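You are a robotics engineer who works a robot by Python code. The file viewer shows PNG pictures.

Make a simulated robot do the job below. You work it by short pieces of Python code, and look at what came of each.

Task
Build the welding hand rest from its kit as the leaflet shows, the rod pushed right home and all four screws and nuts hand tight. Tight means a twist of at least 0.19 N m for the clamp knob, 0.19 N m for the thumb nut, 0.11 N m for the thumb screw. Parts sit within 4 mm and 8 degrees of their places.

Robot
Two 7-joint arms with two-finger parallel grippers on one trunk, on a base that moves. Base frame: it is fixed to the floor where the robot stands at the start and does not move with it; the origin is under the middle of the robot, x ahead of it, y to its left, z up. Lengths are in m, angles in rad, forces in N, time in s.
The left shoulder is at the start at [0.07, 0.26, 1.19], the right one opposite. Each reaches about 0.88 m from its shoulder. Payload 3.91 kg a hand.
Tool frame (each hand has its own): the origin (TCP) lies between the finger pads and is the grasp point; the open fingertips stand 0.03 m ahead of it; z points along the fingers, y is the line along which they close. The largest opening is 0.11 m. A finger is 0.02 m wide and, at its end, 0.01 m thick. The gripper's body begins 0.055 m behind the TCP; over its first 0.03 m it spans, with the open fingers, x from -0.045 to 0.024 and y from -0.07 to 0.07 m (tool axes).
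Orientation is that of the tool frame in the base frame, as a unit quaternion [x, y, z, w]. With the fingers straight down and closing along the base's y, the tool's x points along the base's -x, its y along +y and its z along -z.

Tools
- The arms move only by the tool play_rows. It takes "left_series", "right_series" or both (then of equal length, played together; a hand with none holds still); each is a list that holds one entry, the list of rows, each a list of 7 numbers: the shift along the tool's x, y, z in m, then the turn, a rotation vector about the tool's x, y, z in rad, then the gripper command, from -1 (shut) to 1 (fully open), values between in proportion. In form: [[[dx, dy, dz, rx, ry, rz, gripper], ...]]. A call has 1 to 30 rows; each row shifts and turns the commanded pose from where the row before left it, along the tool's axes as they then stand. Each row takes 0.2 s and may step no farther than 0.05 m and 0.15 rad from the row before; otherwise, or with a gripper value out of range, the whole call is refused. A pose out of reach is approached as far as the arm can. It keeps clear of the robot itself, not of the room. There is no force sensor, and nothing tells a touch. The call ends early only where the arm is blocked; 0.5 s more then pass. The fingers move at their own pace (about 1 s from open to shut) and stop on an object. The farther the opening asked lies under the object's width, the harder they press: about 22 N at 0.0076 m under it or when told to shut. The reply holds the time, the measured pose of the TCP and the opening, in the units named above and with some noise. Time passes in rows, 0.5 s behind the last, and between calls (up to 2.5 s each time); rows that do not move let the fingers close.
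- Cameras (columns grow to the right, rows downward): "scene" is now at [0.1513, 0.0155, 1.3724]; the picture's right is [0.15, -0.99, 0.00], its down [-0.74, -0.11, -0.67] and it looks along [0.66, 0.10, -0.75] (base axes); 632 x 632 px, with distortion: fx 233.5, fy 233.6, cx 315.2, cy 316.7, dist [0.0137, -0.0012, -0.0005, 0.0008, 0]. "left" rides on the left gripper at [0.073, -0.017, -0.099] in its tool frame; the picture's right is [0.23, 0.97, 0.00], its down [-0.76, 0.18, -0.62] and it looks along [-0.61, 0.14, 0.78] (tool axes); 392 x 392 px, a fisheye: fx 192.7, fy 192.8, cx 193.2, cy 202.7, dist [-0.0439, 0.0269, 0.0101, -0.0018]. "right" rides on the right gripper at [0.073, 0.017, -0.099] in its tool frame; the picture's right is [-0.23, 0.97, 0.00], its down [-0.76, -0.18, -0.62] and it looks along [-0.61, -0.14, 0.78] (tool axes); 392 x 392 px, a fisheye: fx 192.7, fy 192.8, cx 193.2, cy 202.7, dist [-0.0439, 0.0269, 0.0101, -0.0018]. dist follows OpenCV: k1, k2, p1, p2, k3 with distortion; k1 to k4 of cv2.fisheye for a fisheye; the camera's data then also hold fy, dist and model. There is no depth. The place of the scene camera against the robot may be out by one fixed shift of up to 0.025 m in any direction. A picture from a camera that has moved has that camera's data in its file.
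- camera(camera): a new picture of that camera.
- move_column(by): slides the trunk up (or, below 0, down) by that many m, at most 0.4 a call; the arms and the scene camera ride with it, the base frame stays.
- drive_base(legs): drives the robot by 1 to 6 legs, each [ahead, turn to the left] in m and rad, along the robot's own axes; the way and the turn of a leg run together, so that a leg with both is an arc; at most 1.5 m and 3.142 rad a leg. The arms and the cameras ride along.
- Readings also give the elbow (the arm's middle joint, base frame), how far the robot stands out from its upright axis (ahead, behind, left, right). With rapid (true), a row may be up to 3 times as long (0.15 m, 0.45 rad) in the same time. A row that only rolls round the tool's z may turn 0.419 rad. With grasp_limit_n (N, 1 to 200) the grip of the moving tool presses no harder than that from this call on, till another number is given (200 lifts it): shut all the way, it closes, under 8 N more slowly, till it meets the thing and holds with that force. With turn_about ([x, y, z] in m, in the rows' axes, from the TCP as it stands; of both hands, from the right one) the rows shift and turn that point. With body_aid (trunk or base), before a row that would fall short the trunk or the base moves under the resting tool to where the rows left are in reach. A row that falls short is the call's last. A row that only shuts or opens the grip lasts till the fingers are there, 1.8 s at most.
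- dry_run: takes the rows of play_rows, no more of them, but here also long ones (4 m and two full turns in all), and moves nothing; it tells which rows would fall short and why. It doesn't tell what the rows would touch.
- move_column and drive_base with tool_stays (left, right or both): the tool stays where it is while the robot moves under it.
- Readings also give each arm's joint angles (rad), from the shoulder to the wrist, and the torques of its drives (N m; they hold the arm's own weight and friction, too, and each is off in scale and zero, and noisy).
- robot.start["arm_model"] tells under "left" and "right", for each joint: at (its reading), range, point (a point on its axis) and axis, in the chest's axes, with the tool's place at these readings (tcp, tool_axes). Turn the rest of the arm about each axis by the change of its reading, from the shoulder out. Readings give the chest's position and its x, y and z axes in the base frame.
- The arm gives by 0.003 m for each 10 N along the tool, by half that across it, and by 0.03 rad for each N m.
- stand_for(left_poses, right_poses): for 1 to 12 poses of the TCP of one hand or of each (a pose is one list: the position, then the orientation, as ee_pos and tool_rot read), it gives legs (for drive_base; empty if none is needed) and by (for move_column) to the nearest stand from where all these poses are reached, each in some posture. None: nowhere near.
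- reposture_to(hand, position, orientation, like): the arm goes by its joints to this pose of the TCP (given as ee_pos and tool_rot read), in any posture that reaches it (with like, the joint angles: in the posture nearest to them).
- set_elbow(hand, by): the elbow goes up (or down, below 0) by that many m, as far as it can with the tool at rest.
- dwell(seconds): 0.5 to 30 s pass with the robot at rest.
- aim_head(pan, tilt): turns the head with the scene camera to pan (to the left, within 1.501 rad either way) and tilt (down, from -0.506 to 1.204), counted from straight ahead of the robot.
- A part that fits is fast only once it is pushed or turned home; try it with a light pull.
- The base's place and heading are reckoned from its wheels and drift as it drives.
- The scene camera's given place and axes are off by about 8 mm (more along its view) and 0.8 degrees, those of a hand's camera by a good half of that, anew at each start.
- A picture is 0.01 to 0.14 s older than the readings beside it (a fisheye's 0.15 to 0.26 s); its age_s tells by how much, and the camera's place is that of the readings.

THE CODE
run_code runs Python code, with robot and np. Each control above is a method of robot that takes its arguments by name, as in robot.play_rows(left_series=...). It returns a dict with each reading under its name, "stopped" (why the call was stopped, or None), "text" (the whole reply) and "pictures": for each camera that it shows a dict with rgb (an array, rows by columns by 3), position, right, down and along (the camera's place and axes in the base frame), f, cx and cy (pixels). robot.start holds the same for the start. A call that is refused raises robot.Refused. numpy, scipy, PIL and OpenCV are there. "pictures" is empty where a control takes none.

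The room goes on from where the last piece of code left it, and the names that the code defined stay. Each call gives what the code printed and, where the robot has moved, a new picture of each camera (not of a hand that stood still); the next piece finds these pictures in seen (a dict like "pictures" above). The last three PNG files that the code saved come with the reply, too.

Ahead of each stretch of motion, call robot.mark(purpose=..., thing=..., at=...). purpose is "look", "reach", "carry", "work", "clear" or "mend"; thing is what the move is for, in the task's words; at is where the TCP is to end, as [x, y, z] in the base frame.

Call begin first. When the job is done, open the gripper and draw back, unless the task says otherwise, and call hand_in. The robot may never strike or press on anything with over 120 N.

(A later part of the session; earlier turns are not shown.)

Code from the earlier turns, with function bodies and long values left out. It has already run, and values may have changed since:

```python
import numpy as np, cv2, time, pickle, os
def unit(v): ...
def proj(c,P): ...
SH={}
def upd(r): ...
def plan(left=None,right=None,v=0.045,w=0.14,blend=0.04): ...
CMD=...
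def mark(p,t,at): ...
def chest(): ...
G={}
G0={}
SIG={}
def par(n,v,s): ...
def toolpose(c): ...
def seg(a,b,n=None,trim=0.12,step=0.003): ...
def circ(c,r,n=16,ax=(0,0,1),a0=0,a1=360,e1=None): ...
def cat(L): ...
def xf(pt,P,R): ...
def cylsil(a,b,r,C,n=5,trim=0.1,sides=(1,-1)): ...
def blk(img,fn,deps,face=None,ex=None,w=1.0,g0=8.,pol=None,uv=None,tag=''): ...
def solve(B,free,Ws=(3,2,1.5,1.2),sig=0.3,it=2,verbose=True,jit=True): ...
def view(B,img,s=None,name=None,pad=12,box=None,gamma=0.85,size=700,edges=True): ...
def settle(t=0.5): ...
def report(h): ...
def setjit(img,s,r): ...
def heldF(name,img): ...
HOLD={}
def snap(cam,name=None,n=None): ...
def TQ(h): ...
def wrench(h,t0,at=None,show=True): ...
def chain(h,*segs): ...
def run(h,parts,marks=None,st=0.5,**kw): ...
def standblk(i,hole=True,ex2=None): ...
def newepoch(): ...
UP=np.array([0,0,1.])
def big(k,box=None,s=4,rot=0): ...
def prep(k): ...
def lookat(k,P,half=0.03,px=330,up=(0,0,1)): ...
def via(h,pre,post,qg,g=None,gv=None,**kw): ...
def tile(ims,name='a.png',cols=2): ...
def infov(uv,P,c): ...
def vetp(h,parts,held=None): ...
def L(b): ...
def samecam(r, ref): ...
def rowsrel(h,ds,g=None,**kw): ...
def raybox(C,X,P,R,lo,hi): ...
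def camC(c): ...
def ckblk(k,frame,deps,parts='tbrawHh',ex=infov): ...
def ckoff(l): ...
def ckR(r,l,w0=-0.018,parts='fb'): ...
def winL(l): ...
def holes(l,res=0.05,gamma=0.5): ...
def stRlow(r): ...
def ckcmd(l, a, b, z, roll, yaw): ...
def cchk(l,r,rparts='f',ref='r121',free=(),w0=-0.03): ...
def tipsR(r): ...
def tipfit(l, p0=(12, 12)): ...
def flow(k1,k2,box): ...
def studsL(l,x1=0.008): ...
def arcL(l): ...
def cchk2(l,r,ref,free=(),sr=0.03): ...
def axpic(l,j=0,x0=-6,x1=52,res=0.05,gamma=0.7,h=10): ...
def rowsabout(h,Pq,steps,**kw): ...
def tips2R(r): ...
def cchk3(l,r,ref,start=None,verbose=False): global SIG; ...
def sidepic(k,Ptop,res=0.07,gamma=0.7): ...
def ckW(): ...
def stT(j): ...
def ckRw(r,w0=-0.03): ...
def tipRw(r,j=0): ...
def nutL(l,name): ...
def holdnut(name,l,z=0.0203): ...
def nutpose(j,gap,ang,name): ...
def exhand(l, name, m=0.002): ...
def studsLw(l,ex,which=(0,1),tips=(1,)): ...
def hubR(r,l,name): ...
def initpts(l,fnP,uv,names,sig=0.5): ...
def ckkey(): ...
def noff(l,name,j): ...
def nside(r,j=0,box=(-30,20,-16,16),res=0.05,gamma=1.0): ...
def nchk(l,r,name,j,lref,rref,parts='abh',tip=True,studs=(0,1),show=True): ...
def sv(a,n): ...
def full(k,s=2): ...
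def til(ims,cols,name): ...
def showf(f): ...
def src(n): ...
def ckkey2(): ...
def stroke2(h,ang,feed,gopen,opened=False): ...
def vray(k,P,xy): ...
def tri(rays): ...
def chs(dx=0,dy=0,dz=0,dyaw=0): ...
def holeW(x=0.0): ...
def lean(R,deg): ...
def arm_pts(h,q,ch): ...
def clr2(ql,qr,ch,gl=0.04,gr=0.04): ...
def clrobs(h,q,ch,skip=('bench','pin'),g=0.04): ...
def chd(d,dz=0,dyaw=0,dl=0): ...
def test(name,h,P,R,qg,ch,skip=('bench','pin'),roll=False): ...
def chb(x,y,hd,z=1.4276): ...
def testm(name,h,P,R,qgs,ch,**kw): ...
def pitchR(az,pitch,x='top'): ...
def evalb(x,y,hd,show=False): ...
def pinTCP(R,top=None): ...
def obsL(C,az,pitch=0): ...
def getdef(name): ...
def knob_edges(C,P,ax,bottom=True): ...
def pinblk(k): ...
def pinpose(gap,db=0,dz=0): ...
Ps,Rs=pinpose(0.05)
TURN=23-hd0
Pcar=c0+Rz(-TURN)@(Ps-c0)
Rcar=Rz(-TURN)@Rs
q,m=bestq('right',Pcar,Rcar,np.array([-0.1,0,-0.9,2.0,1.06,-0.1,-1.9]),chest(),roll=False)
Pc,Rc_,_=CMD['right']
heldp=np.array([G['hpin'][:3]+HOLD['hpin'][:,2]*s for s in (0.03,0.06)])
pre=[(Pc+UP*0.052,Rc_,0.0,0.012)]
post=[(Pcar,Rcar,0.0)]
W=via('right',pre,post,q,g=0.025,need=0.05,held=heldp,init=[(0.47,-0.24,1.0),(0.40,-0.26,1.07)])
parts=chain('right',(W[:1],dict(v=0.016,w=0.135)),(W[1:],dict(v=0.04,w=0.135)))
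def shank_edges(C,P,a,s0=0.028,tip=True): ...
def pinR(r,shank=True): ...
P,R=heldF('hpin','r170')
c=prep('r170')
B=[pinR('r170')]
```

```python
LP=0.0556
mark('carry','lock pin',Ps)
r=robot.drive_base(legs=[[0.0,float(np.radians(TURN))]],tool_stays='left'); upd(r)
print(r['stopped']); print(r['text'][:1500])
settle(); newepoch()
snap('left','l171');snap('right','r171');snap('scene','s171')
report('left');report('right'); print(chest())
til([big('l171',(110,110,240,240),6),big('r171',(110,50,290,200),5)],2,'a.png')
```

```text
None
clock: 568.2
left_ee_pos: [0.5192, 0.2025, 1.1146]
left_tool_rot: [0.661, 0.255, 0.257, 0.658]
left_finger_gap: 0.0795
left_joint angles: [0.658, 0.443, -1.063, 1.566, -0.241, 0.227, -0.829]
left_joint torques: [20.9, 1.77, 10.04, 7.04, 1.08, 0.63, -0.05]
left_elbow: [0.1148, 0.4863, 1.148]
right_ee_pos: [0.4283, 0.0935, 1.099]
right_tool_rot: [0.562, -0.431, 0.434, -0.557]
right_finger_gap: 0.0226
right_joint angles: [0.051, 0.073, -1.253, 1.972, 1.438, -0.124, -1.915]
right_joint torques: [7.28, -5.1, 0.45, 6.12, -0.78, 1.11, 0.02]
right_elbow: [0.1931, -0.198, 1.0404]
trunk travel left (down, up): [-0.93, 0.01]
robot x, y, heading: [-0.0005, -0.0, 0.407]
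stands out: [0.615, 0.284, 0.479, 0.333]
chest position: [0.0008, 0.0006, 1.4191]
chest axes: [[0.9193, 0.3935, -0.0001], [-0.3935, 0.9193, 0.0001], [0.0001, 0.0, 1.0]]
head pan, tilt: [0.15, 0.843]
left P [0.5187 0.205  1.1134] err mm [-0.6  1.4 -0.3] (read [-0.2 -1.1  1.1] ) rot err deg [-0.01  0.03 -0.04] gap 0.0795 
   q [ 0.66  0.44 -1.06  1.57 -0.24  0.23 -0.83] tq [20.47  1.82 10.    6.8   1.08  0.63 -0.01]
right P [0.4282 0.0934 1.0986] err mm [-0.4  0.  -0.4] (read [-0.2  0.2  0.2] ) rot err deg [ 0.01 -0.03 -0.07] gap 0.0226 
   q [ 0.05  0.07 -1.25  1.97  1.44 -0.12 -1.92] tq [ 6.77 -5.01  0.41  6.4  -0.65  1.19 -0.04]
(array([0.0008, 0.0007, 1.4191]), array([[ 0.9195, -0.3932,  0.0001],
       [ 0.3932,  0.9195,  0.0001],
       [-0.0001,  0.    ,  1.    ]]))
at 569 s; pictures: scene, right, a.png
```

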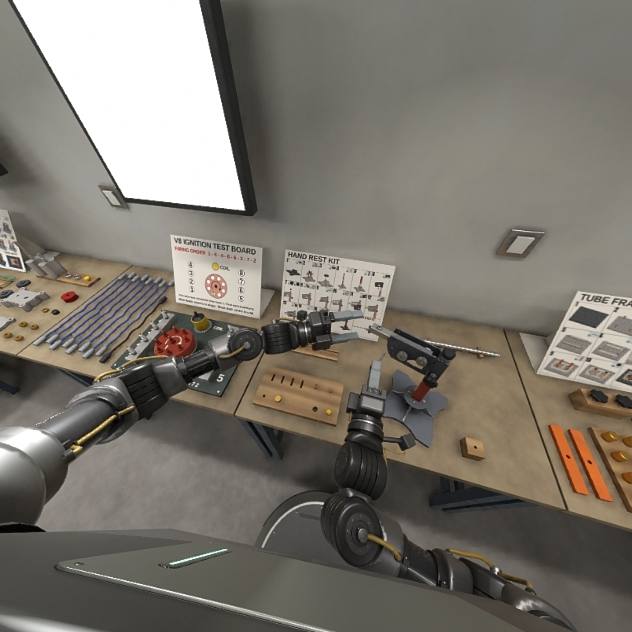

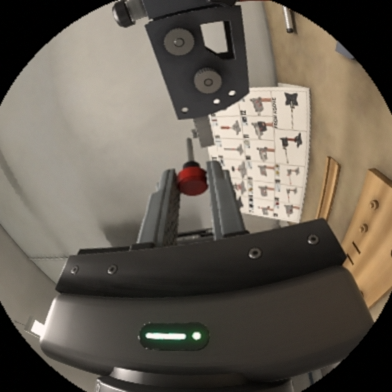

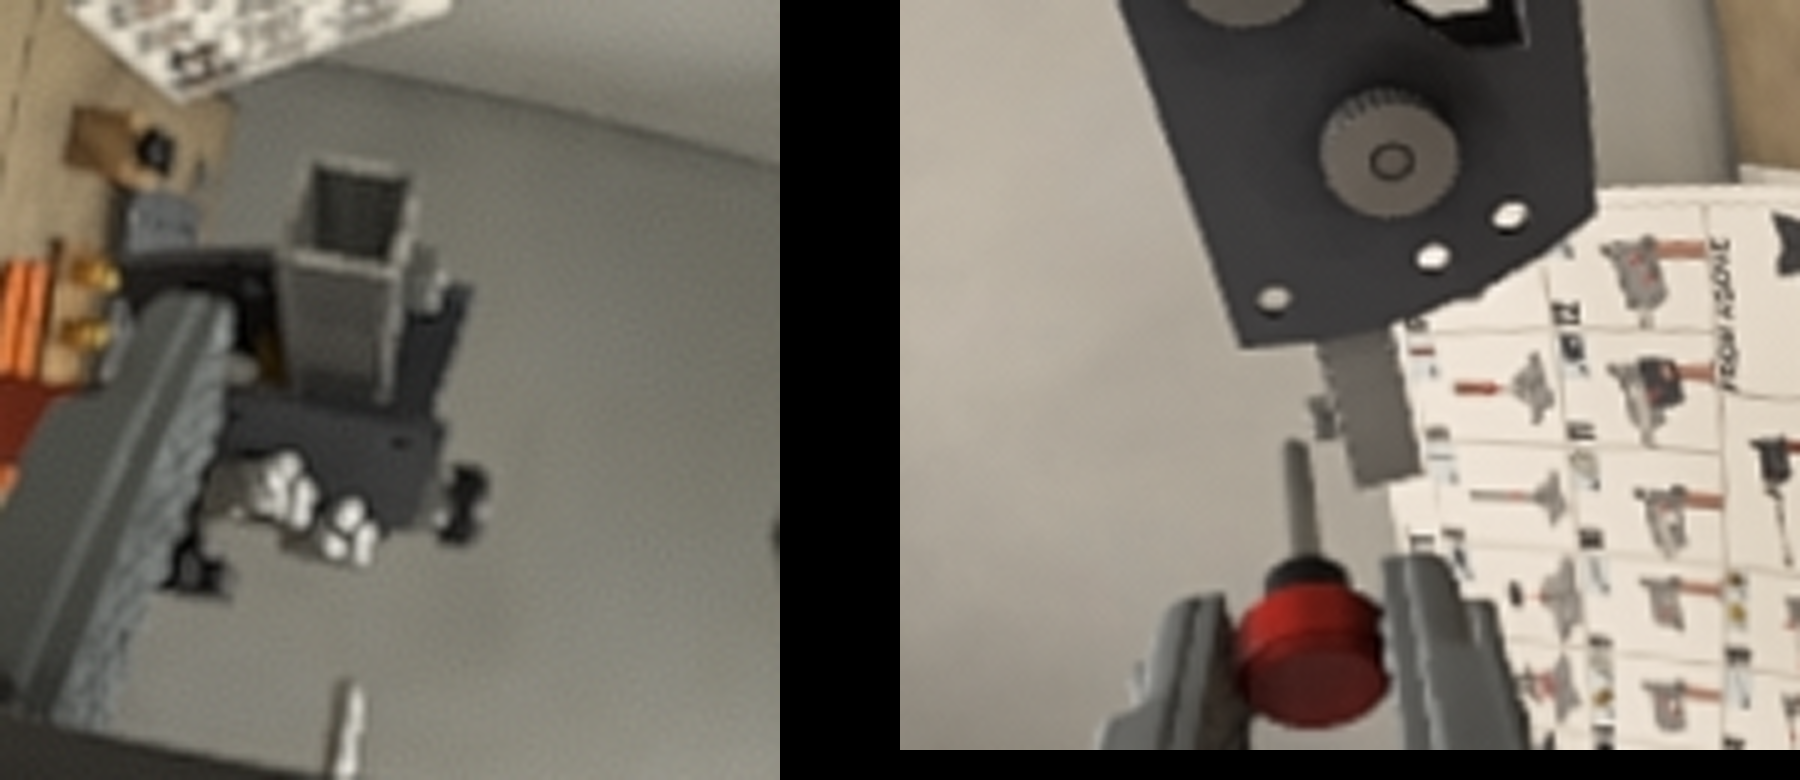

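```python
print(getdef('ck3d'));print(getdef('tubeF'));print(getdef('tubeW'));print(getdef('at_edges'));print(getdef('extube')); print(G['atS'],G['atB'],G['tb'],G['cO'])
```

```text
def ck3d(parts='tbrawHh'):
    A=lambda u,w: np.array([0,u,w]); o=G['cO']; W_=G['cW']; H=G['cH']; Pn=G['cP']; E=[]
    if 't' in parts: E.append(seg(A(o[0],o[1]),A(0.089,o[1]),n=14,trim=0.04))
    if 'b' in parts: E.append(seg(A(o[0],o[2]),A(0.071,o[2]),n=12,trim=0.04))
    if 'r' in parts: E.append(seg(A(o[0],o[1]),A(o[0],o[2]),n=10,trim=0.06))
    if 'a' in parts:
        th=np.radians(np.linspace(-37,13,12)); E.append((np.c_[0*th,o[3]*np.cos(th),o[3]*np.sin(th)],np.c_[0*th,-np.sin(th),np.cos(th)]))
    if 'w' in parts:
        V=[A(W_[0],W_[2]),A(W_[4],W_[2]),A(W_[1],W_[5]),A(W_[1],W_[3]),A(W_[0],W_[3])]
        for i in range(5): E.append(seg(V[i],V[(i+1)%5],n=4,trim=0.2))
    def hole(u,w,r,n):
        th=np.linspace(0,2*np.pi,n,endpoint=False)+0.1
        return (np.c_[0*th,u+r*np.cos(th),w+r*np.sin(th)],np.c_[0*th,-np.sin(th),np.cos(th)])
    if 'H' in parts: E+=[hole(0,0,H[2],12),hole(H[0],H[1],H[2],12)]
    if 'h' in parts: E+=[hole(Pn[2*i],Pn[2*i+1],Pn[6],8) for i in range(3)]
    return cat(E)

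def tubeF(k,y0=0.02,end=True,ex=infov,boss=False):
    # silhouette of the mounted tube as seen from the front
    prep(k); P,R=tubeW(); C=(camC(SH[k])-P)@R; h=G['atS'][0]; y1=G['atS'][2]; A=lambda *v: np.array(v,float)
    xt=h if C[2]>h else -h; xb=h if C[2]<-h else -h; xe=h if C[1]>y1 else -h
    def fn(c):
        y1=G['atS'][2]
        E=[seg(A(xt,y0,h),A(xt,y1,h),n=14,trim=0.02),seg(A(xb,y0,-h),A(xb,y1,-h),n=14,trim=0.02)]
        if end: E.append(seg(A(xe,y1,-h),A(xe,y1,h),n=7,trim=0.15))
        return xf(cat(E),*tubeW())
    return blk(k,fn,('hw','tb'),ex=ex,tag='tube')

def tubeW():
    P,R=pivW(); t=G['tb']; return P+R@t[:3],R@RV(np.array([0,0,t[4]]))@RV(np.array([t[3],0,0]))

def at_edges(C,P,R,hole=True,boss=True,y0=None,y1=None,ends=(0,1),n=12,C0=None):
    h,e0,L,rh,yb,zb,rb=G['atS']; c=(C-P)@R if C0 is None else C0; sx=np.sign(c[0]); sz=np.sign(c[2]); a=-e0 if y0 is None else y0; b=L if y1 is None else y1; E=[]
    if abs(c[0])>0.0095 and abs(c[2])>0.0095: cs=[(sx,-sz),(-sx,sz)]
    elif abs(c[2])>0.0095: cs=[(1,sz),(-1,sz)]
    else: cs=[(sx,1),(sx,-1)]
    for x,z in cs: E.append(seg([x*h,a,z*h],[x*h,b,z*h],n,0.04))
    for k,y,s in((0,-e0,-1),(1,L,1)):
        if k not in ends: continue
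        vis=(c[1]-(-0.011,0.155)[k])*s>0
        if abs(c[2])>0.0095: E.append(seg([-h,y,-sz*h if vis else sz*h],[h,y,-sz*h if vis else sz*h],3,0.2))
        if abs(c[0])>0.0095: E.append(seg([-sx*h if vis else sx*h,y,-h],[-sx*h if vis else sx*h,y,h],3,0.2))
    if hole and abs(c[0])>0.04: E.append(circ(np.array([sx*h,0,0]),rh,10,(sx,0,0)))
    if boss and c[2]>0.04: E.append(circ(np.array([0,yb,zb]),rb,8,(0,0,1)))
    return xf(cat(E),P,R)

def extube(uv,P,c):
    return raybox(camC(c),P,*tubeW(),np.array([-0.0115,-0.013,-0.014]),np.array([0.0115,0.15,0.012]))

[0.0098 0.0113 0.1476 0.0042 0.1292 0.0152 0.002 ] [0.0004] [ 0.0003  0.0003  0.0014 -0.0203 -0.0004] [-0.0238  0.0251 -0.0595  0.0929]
at 569 s; pictures: none, as the robot has not moved
```

```python
l,r='l171','r171'
setjit(l,0.0015,0.002);setjit(r,0.0015,0.002);setjit('s171',0.001,0.001)
G['j_r171']=G['j_r168'].copy()*0
Bs=L(standblk(l,hole=False)+standblk('s171',hole=False))
solve(Bs,['E5']); print(G['E5']-G['E4'],G['j_l171'])
def ckkey3():
    P,R=ckW(); Pn=G['cP']; H=G['cH']
    return P+np.array([[0.0015,Pn[0],Pn[1]],[0.0015,Pn[2],Pn[3]],[0.0015,Pn[4],Pn[5]],[-0.0153,H[0],H[1]]])@R.T
G0['ckw']=G['ckw'].copy()
initpts(r,ckkey3,[(184.5,109.1),(216.1,100.7),(231.5,92.3),(207.7,81.7)],['ckw','j_'+r])
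print(G['ckw']-G0['ckw'],G['j_'+r],proj(prep(l),holeW()[None]))
def exR(r,m=0.002):
    def ex(uv,P,c):
        Pt,Rt=toolpose(SH[r]); C=camC(c); g=SH[r]['ST']['right_finger_gap']/2; h=np.zeros(len(P),bool); A=np.array
        for s in (1,-1):
            for lo,hi in ((A([-0.010,g,0.0]),A([0.010,g+0.011,0.030])),(A([-0.012,g,-0.06]),A([0.012,g+0.019,0.008]))):
                lo=lo-m; hi=hi+m
                if s<0: lo[1],hi[1]=-hi[1],-lo[1]
                h|=raybox(C,P,Pt,Rt,lo,hi)
        Pn,Rn=heldF('hpin',r)
        h|=raybox(C,P,Pn,Rn,A([-0.012,-0.012,0]),A([0.012,0.012,0.014]))|raybox(C,P,Pn,Rn,A([-0.008,-0.008,0]),A([0.008,0.008,0.022]))|raybox(C,P,Pn,Rn,A([-0.004,-0.004,0]),A([0.004,0.004,LP+0.001]))
        return h|infov(uv,P,c)
    return ex
def nutsblk(k,ex,js=(0,1)):
    def fn(c):
        P,R=ckW(); return cat([circ(stT(j)[0]+R[:,0]*0.0003,0.0125,12,-R[:,0]) for j in js])
    return blk(k,fn,('ckw',),ex=ex,tag='nuts',g0=5.0)
def ckL(l):
    A=lambda *v: np.array(v,float)
    def fn(c):
        o=G['cO']; return xf(cat([seg(A(0.002,0.0,o[1]),A(0.002,0.088,o[1]),n=8,trim=0.05)]),*ckW())
    return blk(l,fn,('ckw',),tag='cktop')
def pinL(l,r,s0=0.03):
    def fn(c):
        P,R=heldF('hpin',r); return shank_edges(camC(c),P,R[:,2],s0=s0)
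    return blk(l,fn,('hpin','shS','j_'+r),tag='pin',ex=infov,g0=4.0)
B=[ckblk(r,ckW,('ckw',),'tbah',ex=exR(r)),nutsblk(r,exR(r))]
solve(B,['ckw']); prep(r)
def poff(r):
    P,R=heldF('hpin',r); Rc=ckW()[1]; o=(P+R[:,2]*G['shS'][1]-holeW())@Rc*1000
    print('tip from hole (a,b,z)',np.round(o,2),'tilt b,z',np.round(np.degrees((R[:,2]@Rc)[1:]),2),'cheek',np.round((G['ckw']-G0['ckw'])*1000,1),'jit',np.round(G['j_'+r]*1000,1)); return o
poff(r)
tile([view(B+[pinR(r)],r,box=(140,10,270,170),size=900),view([ckL(l),pinL(l,r,0.04),ckblk(l,ckW,('ckw',),'ah')],l,box=(140,160,200,240),size=900)])
```

```text
E5         [-2.03 -2.    2.75  0.01  0.07 -0.  ] +- [1.06 1.5  2.1  0.3  0.29 0.29]
  l171 plate 33/56 0.26 | collar 20/28 0.32
  s171 plate 41/56 0.27 | collar 18/28 0.20
[-0.0039 -0.0031  0.0025  0.      0.0001 -0.0001] [ 0.0005  0.0014  0.0003 -0.0002  0.0011  0.0004]
init res px [ 0.  -0.3  0.1  0.2 -0.3 -0.   0.2  0.1]
[-0.0008 -0.0004 -0.     -0.003   0.0003  0.007 ] [ 0.0005  0.0002  0.      0.0002 -0.0001 -0.    ] [[174.8372 182.5777]]
ckw        [ 541.92    8.42 1086.9    10.07   -4.31   18.32] +- [1.22 1.23 0.84 2.32 3.6  3.73]
  r171 ck 62/62 0.36 | nuts 24/24 0.40
tip from hole (a,b,z) [-52.39   2.01  -0.88] tilt b,z [-0.45 -0.25] cheek [-0.4 -0.7 -0.1 -0.1 -0.1 19.8] jit [ 0.3  0.4  0.1  0.  -0.  -0.2]
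at 569 s; pictures: a.png
```

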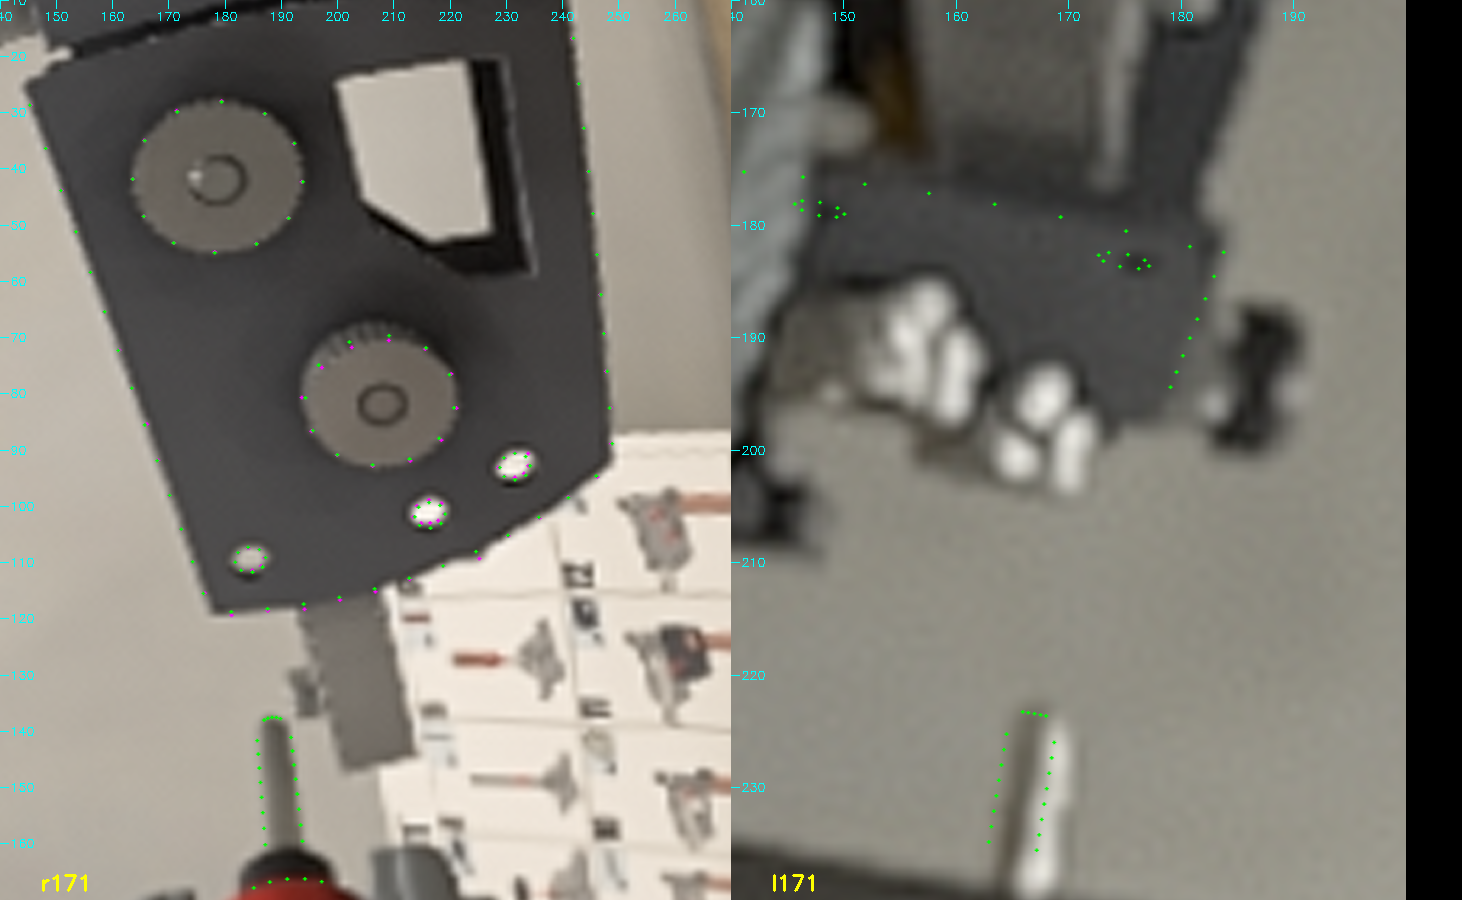

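```python
Rp=ckW()[1]
Pc,Rc_,_=CMD['right']
Pg=Pc+Rp@np.array([0.0485,-0.0020,0.0009])
pl=plan(right=[(Pg,Rc_,0.0)],v=0.018)['right']
if vetp('right',[pl],heldp):
    run('right',[pl],{0:('carry','lock pin',Pg)})
    snap('left','l172');snap('right','r172')
def pchk(l,r,lref,rref,pin=True,show=True):
    setjit(l,0.0015,0.002);setjit(r,0.0015,0.002)
    G['j_'+r]=G['j_'+rref].copy(); samecam(l,lref); setjit(l,0.0015,0.002)
    prep(r); Pn=G['cP']
    B=[ckblk(r,ckW,('ckw',),'tbah',ex=exR(r)),nutsblk(r,exR(r))]
    solve(B,['ckw']); prep(r); o=poff(r)
    if show: tile([view(B+[pinR(r)],r,box=(150,80,260,200),size=900),view([ckL(l),pinL(l,r,0.03),ckblk(l,ckW,('ckw',),'ah')],l,box=(150,165,200,225),size=900)])
    return o
o=pchk('l172','r172','l171','r171')
```

```text
4 rows dry ok | end [ 0.13  0.13 -1.19  1.94  1.39 -0.22 -1.84] min margin 0.04 clr [ 0.04  0.02  0.   -0.  ]
right P [0.4762 0.0861 1.1005] err mm [-0.6 -1.2  0.6] (read [-0.9 -1.2  1.1] ) rot err deg [-0.01  0.16 -0.07] gap 0.0226 
   q [ 0.02  0.08 -1.03  1.96  1.22 -0.18 -1.88] tq [ 8.12 -4.44  0.48  6.66 -0.62  1.15 -0.07]
ckw        [ 541.54    8.61 1086.91    8.45   -0.47   14.75] +- [1.21 1.22 0.84 2.29 3.19 2.99]
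  r172 ck 52/62 0.38 | nuts 24/24 0.54
tip from hole (a,b,z) [-4.11 -1.19  0.55] tilt b,z [-0.21 -0.12] cheek [-0.8 -0.5 -0.  -1.7  3.8 16.3] jit [ 0.5  0.3  0.1  0.1 -0.5 -0.2]
at 571 s; pictures: scene, right, a.png
```

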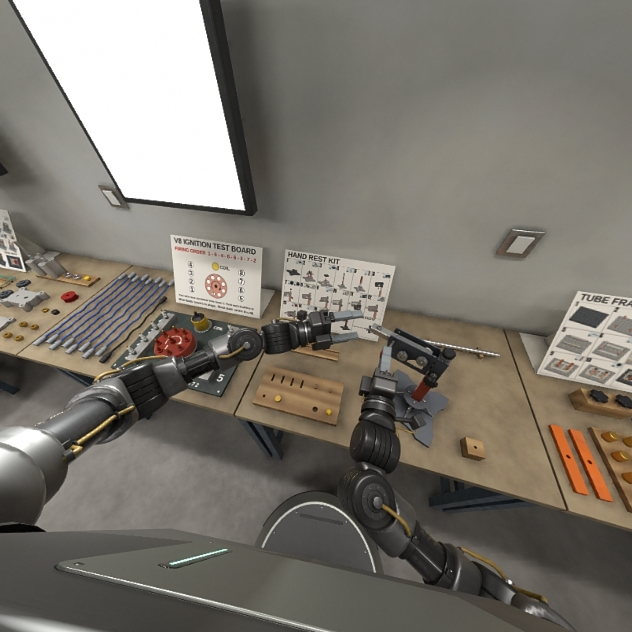

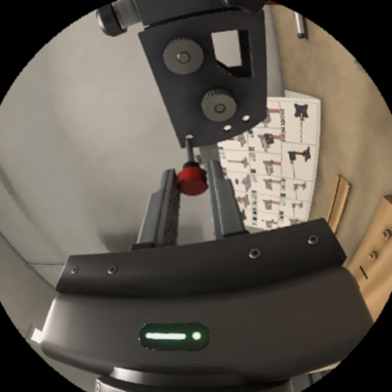

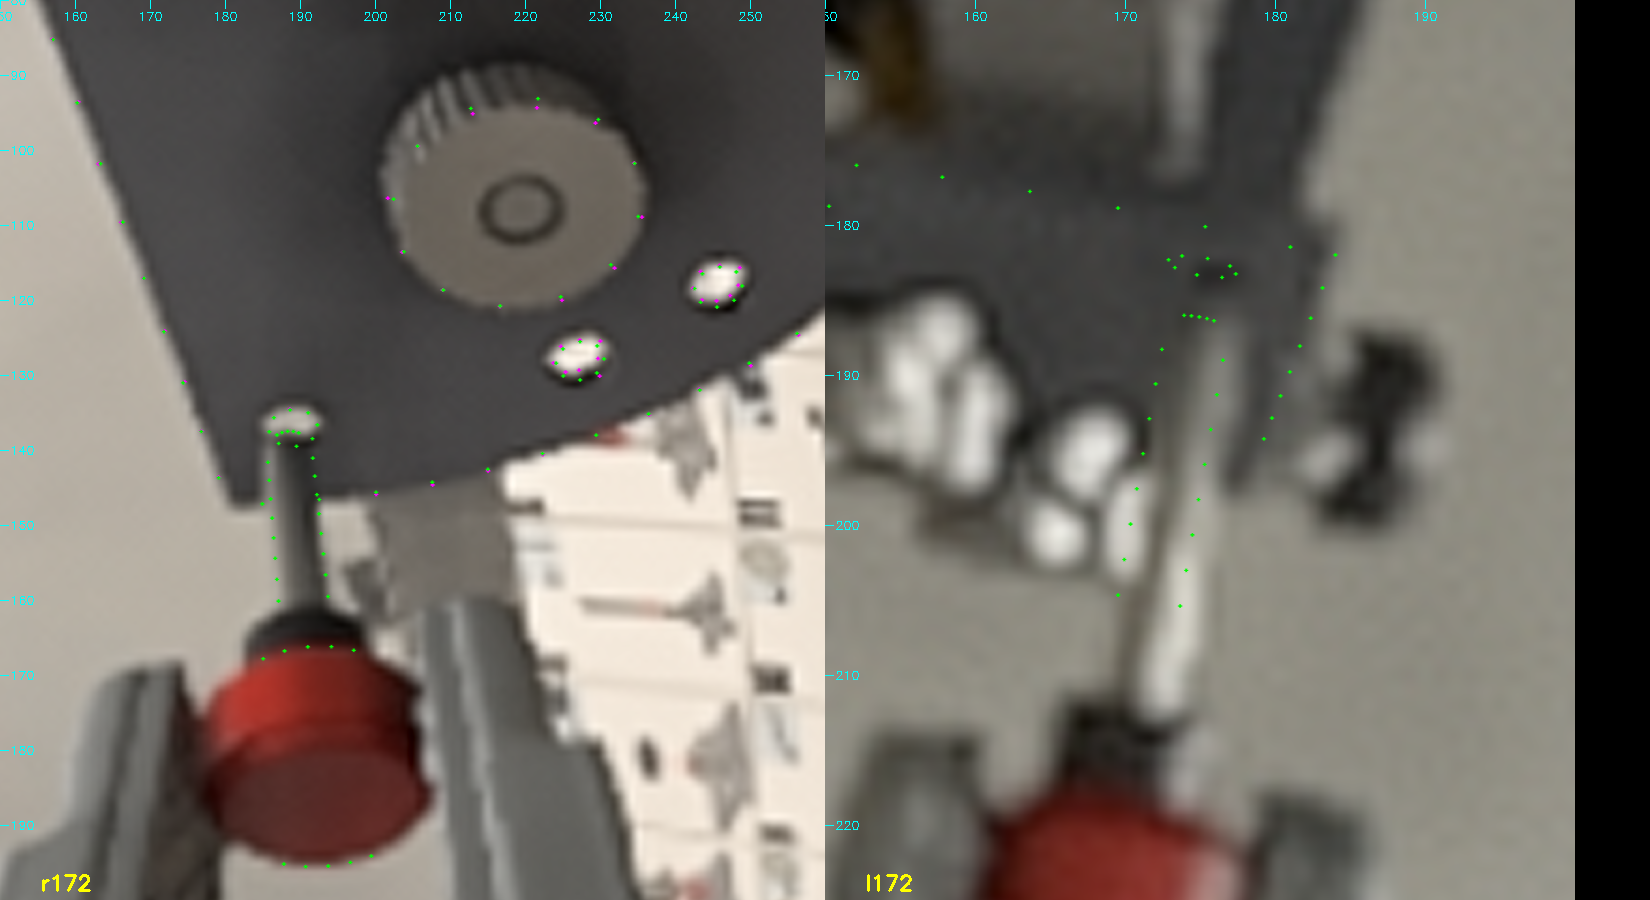

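```python
Rp=ckW()[1]
t0=TQ('right')
mark('carry','lock pin',CMD['right'][0]+0.008*Rp[:,0])
rowsrel('right',[(0.8,1.0,-0.5),(2.0,1.2,-0.6),(3.5,1.2,-0.6),(5.0,1.2,-0.6),(6.5,1.2,-0.6),(8,1.2,-0.6)])
wrench('right',t0);report('right')
snap('left','l173');snap('right','r173')
o=pchk('l173','r173','l172','r172')
```

```text
push N [ 1.4  0.9 -1.4] Nm [ 0.08 -0.04  0.01] dtq [-0.08  0.74  0.07 -0.8  -0.05 -0.21  0.08]
right P [0.4853 0.0887 1.0987] err mm [ 0.5  1.  -0.6] (read [ 0.2 -0.1  0.3] ) rot err deg [ 0.06 -0.15  0.06] gap 0.0226 
   q [ 0.03  0.08 -1.01  1.94  1.2  -0.19 -1.86] tq [ 8.04 -3.7   0.55  5.86 -0.67  0.94  0.01]
ckw        [ 542.81    8.95 1086.78    7.9    -3.67   14.93] +- [1.21 1.21 0.84 2.29 3.14 2.92]
  r173 ck 52/62 0.45 | nuts 23/24 0.49
tip from hole (a,b,z) [ 2.95  0.43 -0.24] tilt b,z [-0.29 -0.09] cheek [ 0.4 -0.1 -0.2 -2.2  0.6 16.5] jit [-0.2  0.1  0.4  0.1 -0.2 -0.3]
at 572 s; pictures: scene, right, a.png
```

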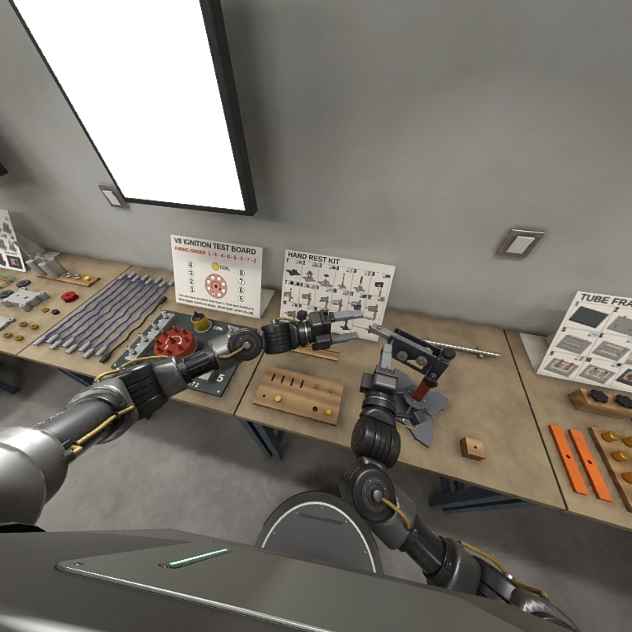

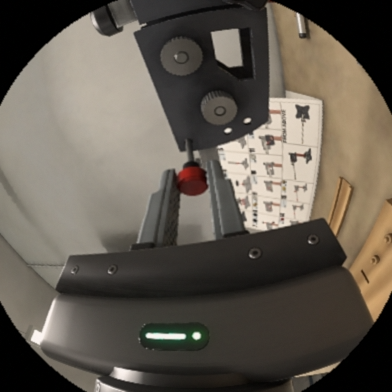

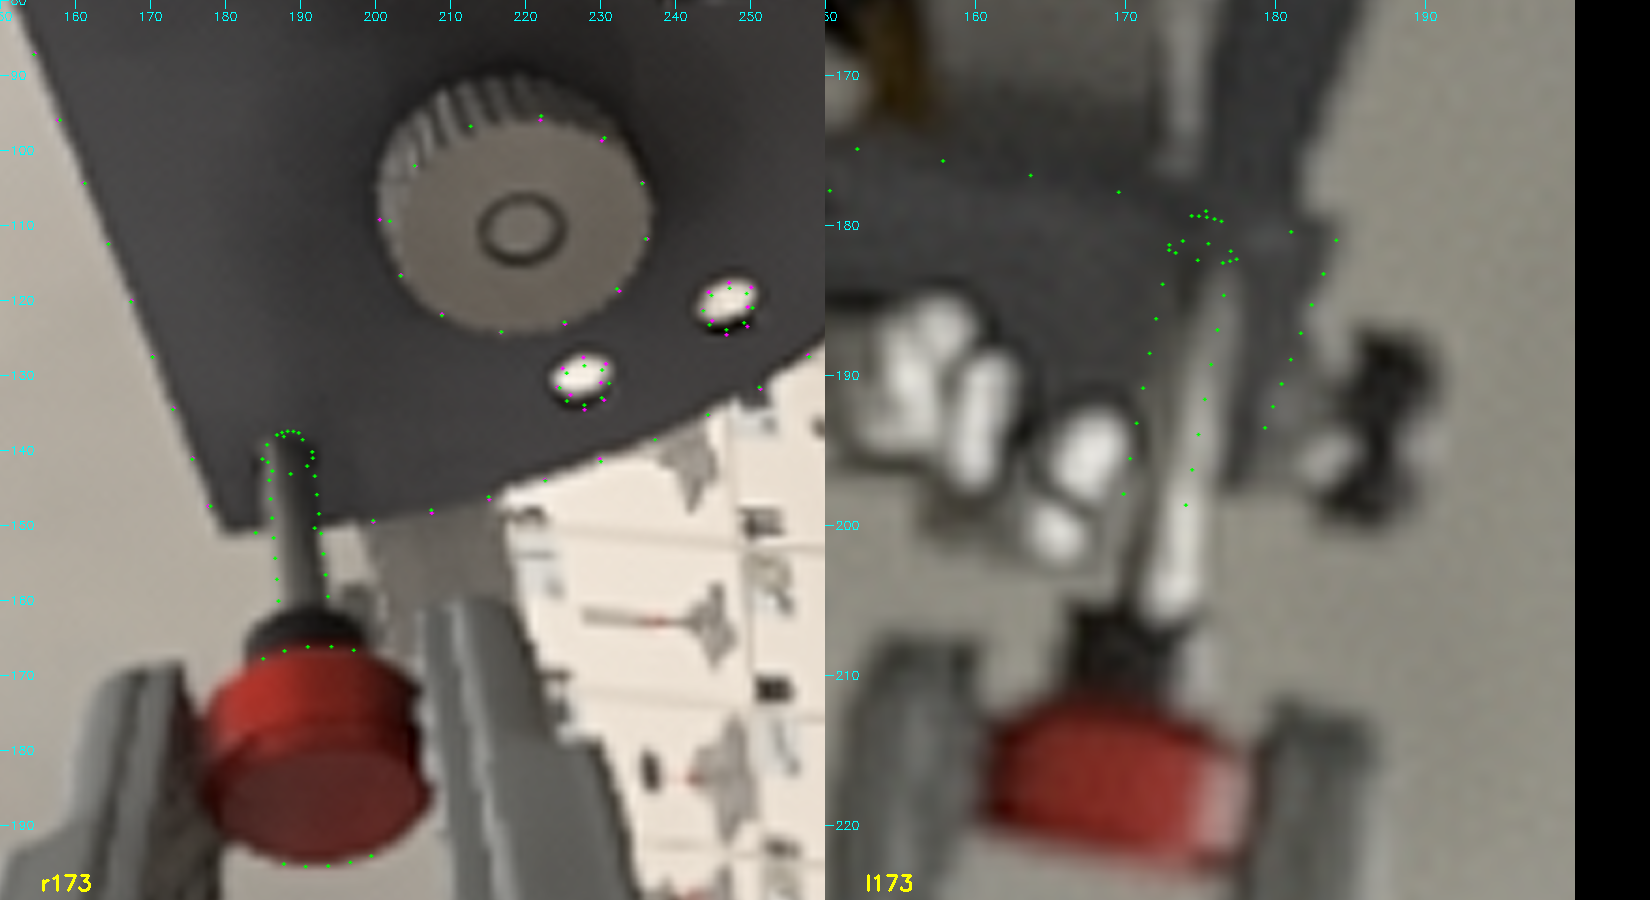

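```python
def feed(h,d,steps,t0,lim=4.5,axis=None,rowlen=2.5):
    axis=Rp[:,0] if axis is None else axis
    for s in steps:
        s=np.array(s,float); n=max(1,int(np.ceil(np.linalg.norm(s)/rowlen)))
        rowsrel(h,[tuple(s*(i+1)/n) for i in range(n)])
        w=wrench(h,t0)
        if abs(w[:3]@axis)>lim or np.linalg.norm(w[:3])>lim+3: print('   stop'); return False
    return True
mark('work','lock pin',CMD['right'][0]+0.021*Rp[:,0])
ok=feed('right',0,[(4,-0.3,0.3),(8,0,0),(9,0,0)],t0)
report('right')
snap('left','l174');snap('right','r174')
G['ckw']=G['ckw'].copy()
til([big('r174',(150,100,270,210),7),big('l174',(150,150,200,225),11)],2,'a.png')
```

```text
push N [0.6 0.6 0.1] Nm [ 0.09  0.02 -0.02] dtq [ 0.12 -0.58  0.1   0.   -0.07  0.02  0.1 ]
   push N [ 1.9  0.5 -0.7] Nm [0.07 0.01 0.02] dtq [ 1.19  1.21  0.1  -0.31  0.05 -0.13  0.07]
   push N [ 6.8 -0.2 -3.6] Nm [0.11 0.05 0.03] dtq [ 1.53  2.28  1.7  -1.23  0.73 -0.62  0.13]
   stop
right P [0.5039 0.0859 1.1009] err mm [-1.8  0.3  1.5] (read [-3.2 -0.5  0.9] ) rot err deg [ 0.03 -0.29  0.09] gap 0.0226 
   q [ 0.06  0.1  -0.99  1.92  1.18 -0.22 -1.82] tq [ 9.65 -2.16  2.18  5.43  0.11  0.53  0.06]
at 575 s; pictures: scene, right, a.png
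```

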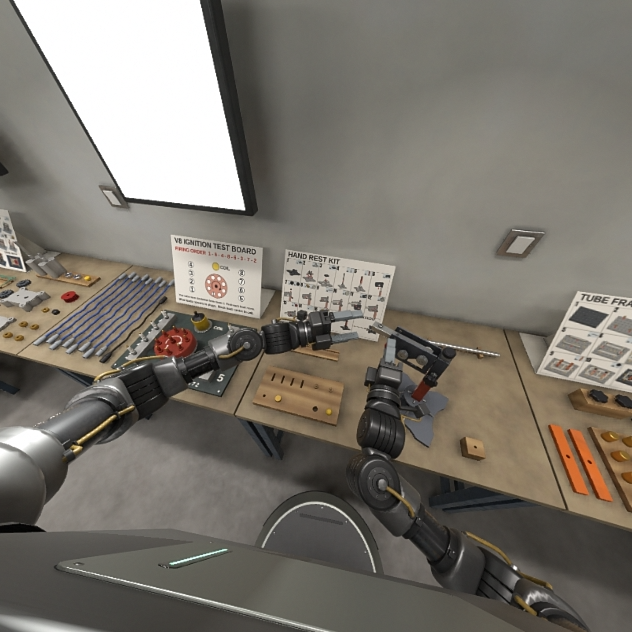

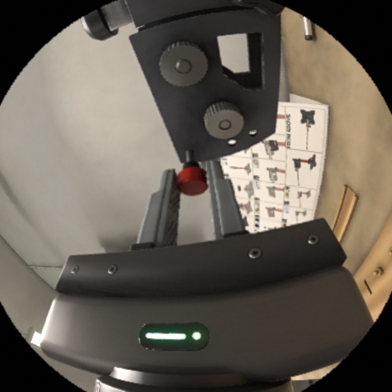

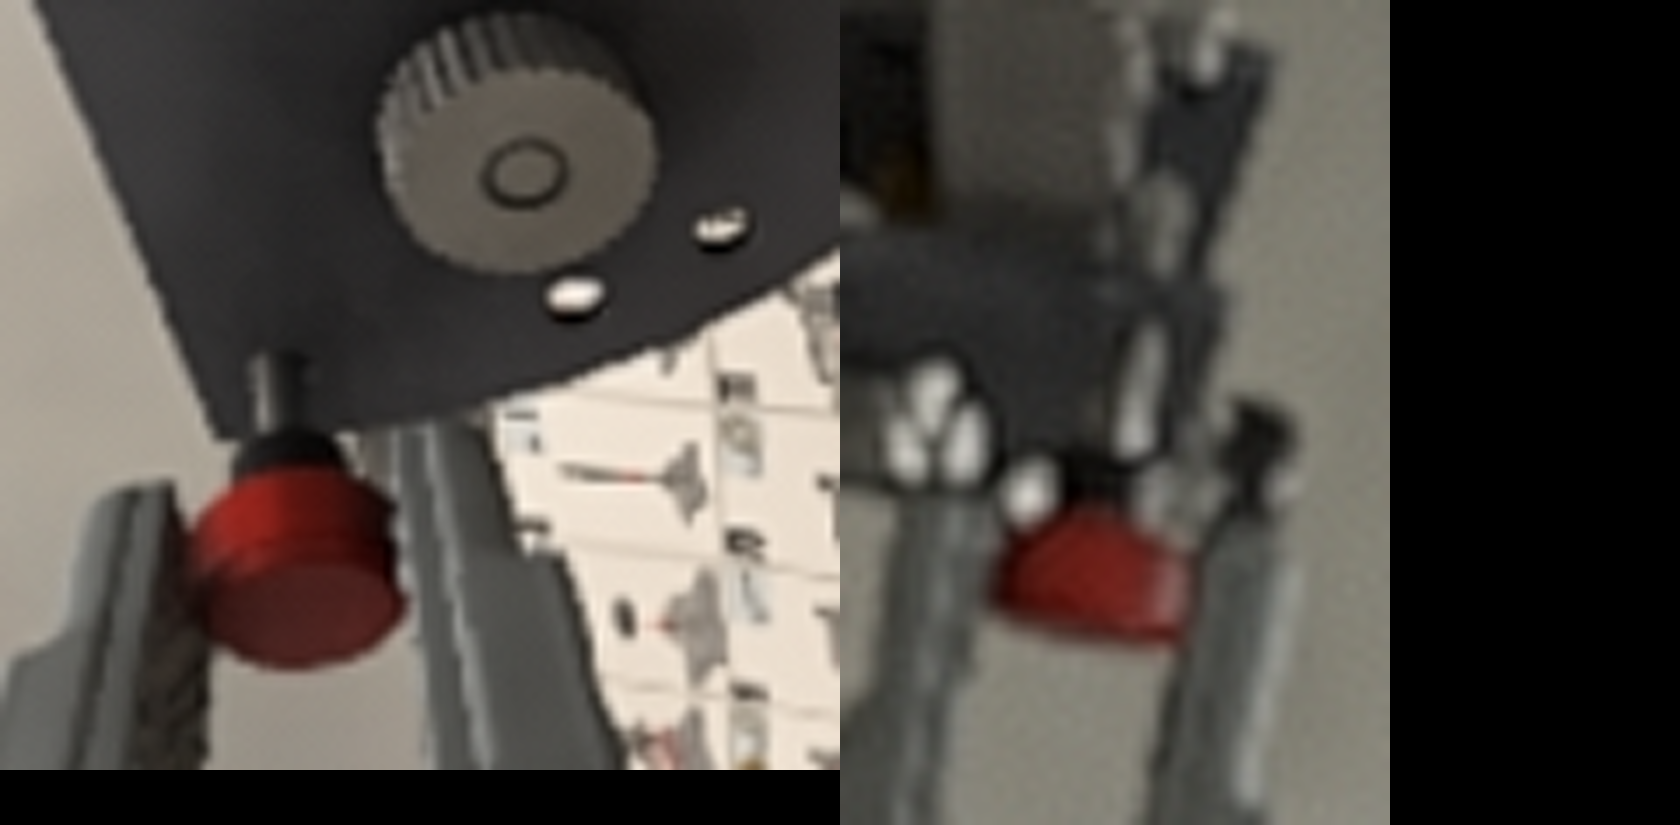

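```python
l,r='l174','r174'
setjit(l,0.0015,0.002);setjit(r,0.0015,0.002);G['j_'+r]=G['j_r173'].copy(); samecam(l,'l173'); setjit(l,0.0015,0.002)
def ckkey4():
    P,R=ckW(); Pn=G['cP']; H=G['cH']
    return P+np.array([[0.002,Pn[2],Pn[3]],[0.002,Pn[4],Pn[5]],[-0.0153,H[0],H[1]],[-0.0153,0,0],[0,0.0895,0.0251]])@R.T
SIG['ckw']=np.array([0.003,0.002,0.001,0.008,0.008,0.03])
initpts(r,ckkey4,[(231.7,141.7),(252.5,132.2),(224.6,124.4),(183.5,65),(180.2,162.3)],['ckw','j_'+r])
B=[ckblk(r,ckW,('ckw',),'tbah',ex=exR(r)),nutsblk(r,exR(r))]
solve(B,['ckw']); prep(r); o=poff(r)
P,R=heldF('hpin',r); Rc=ckW()[1]; s=((holeW(0.002)-P)@Rc[:,0])/(R[:,2]@Rc[:,0]); print('axis at the hole',np.round((P+R[:,2]*s-holeW(0.002))@Rc*1000,2))
prep(l)
tile([view(B+[pinR(r)],r,box=(150,40,290,200),size=900),view([ckL(l),pinL(l,r,0.025),ckblk(l,ckW,('ckw',),'ah')],l,box=(150,150,200,215),size=900)])
til([big(k,(0,100,130,230),5) for k in ('l171','l174')],2,'b.png')
```

```text
init res px [-0.   0.1 -0.  -0.6  0.3 -0.3  0.1  0.3 -0.3  0.6]
ckw        [ 543.38    8.99 1087.16   12.93    3.01   -7.04] +- [1.35 1.21 0.84 2.24 3.12 2.68]
  r174 ck 49/62 0.38 | nuts 22/24 0.56
tip from hole (a,b,z) [18.42  0.8   0.14] tilt b,z [1.11 0.49] cheek [ 1.  -0.1  0.2  2.8  7.2 -5.5] jit [-0.3  0.1 -0.5 -0.2 -0.3  0.1]
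axis at the hole [-0.    0.48  0.  ]
at 575 s; pictures: a.png, b.png
```

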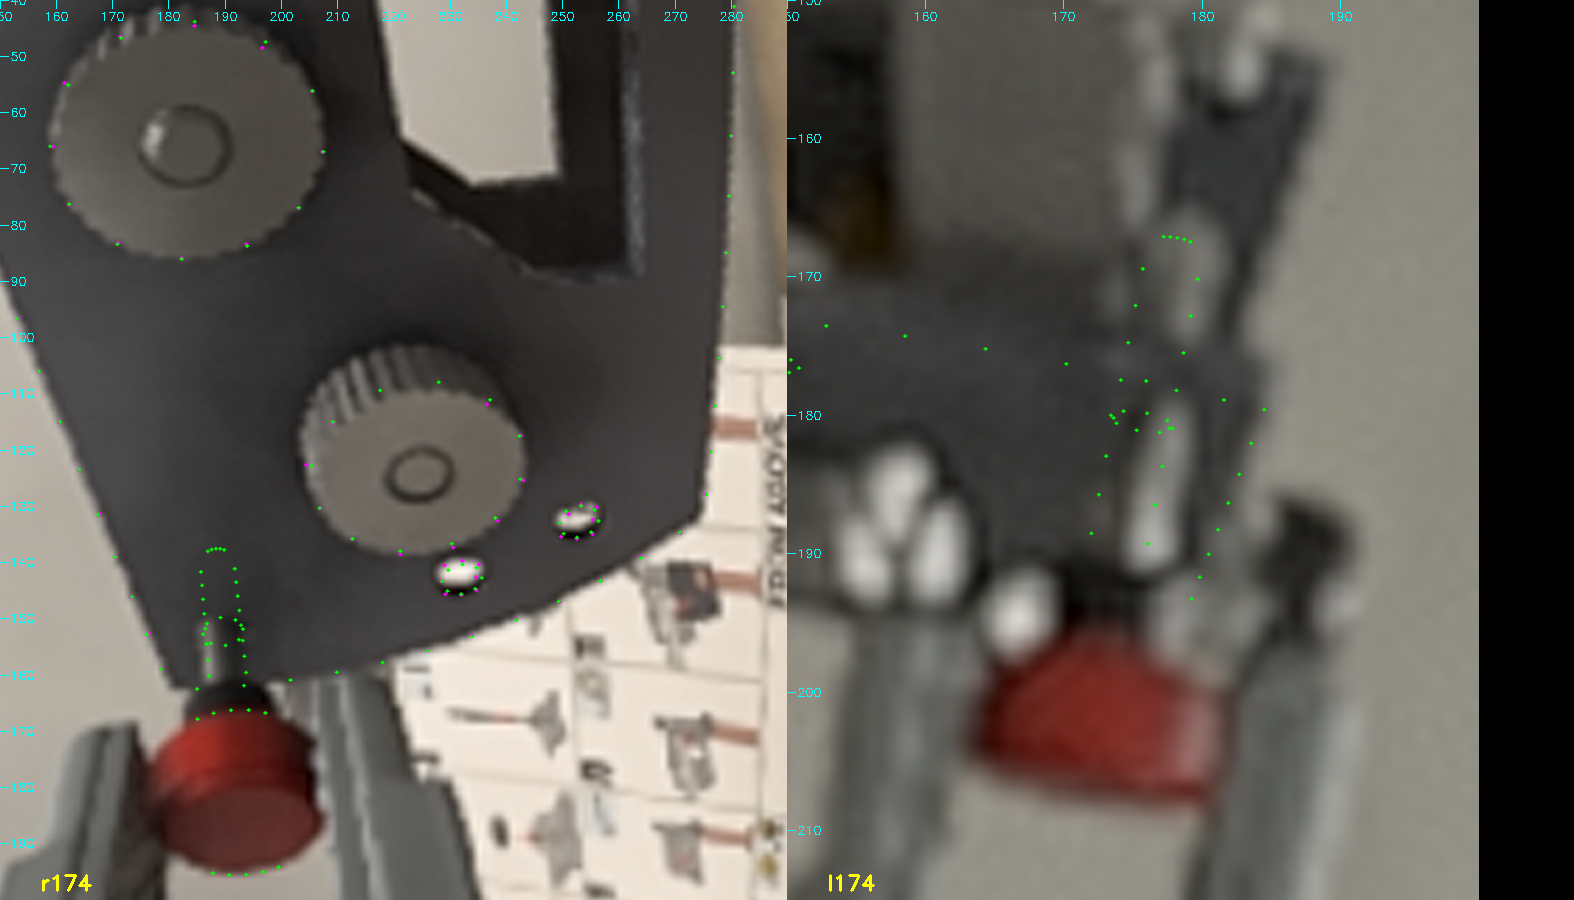

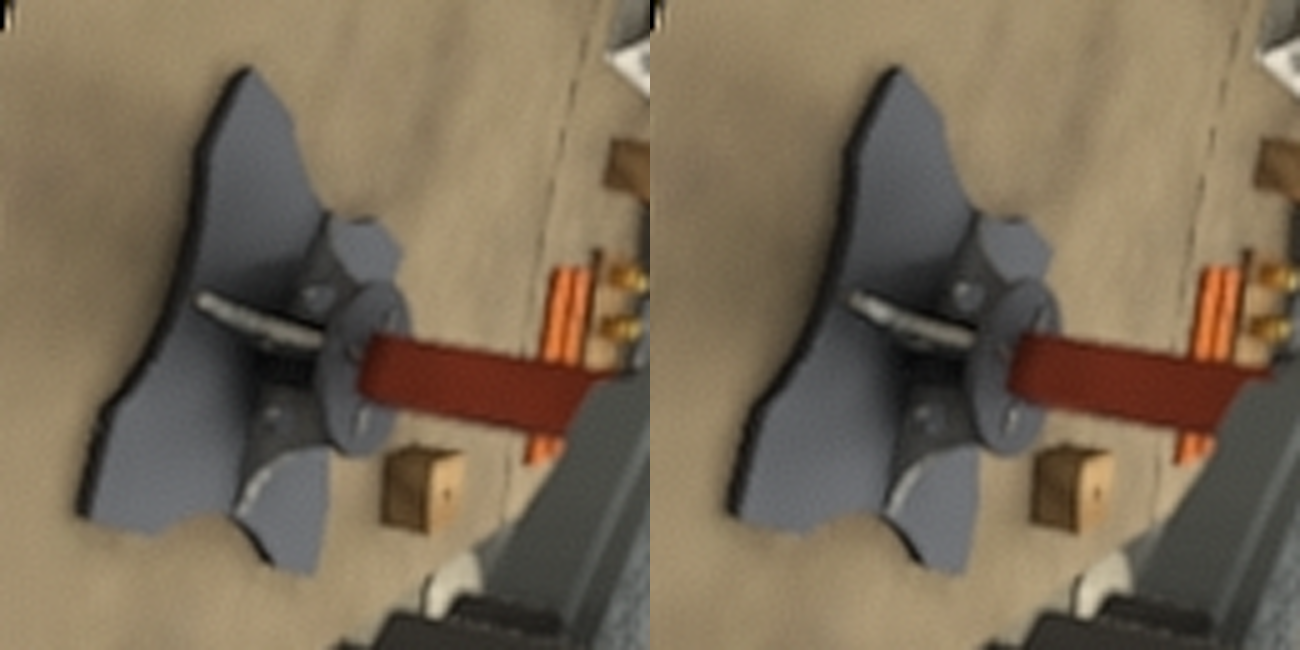

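```python
Rp=ckW()[1]
rowsabout('right',holeW(0.002),[(0,0,0.4,0,0.2,-0.5),(0,0,0.8,0,0.4,-1.0)])
w=wrench('right',t0); report('right')
snap('left','l175')
til([big(k,(150,150,200,225),9) for k in ('l174','l175')],2,'a.png')
```

```text
push N [ 4.  -0.7 -1.2] Nm [ 0.01 -0.01 -0.01] dtq [ 0.83  1.14  1.33 -0.63  0.51 -0.12  0.01]
right P [0.5047 0.0862 1.1005] err mm [-1.  -0.2 -0.2] (read [-2.3  0.2  0.5] ) rot err deg [ 0.1   0.03 -0.08] gap 0.0226 
   q [ 0.06  0.08 -0.98  1.92  1.19 -0.22 -1.84] tq [ 8.95 -3.3   1.81  6.03 -0.11  1.03 -0.06]
at 576 s; pictures: scene, a.png
```

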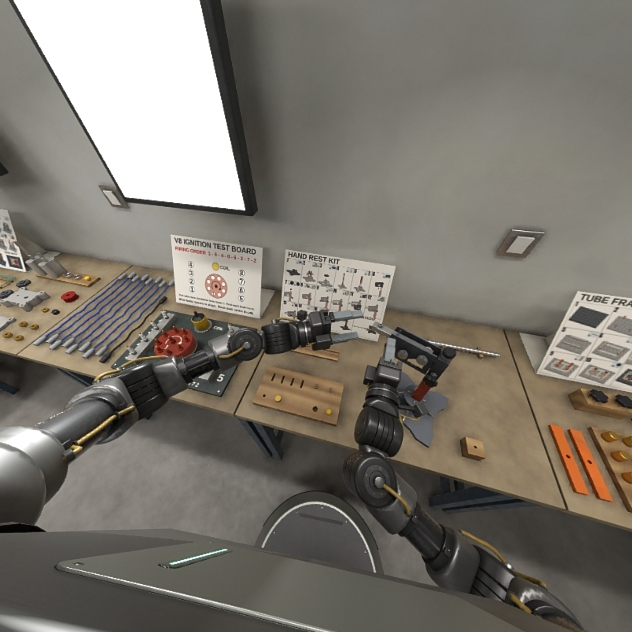

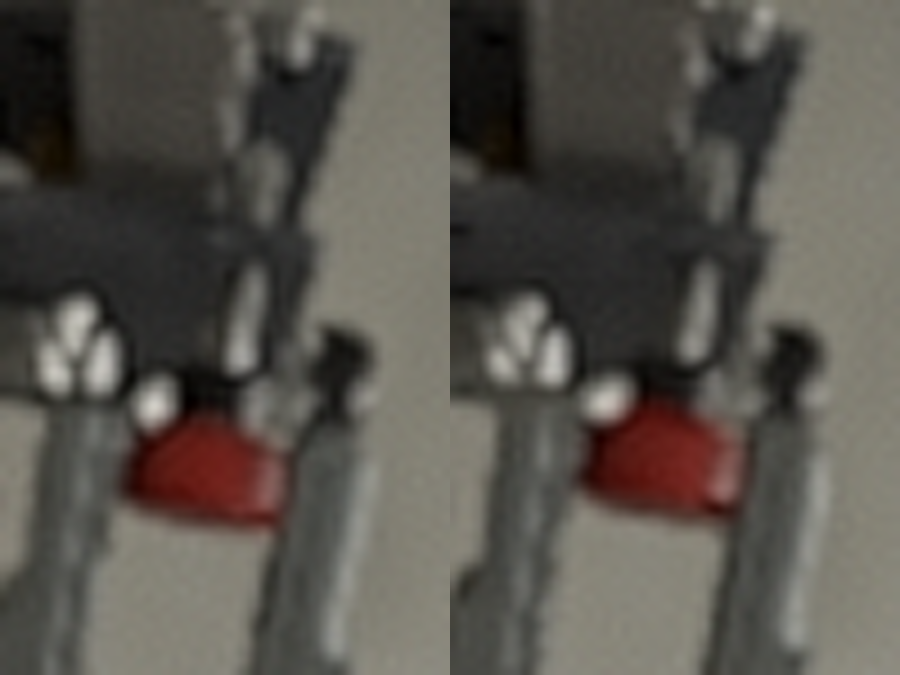

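```python
mark('work','lock pin',CMD['right'][0]+0.015*Rp[:,0])
ok=feed('right',0,[(3,0.1,0.3),(3,0,0),(3,0,0),(3,0,0)],t0,lim=6.0,rowlen=1.5)
report('right')
snap('left','l176');snap('right','r176')
til([big('r176',(150,100,270,210),7),big('l176',(150,140,200,215),11)],2,'a.png')
```

```text
push N [ 7.9  1.3 -0.6] Nm [ 0.1  -0.   -0.07] dtq [ 3.13  0.47  1.8  -0.79  0.27 -0.02  0.1 ]
   stop
right P [0.506  0.087  1.1007] err mm [-2.7  0.8 -0.2] (read [-3.5 -0.4  1.3] ) rot err deg [ 0.11  0.18 -0.15] gap 0.0226 
   q [ 0.07  0.08 -0.98  1.92  1.19 -0.23 -1.84] tq [11.25 -3.97  2.28  5.87 -0.35  1.13  0.03]
at 577 s; pictures: scene, a.png
```

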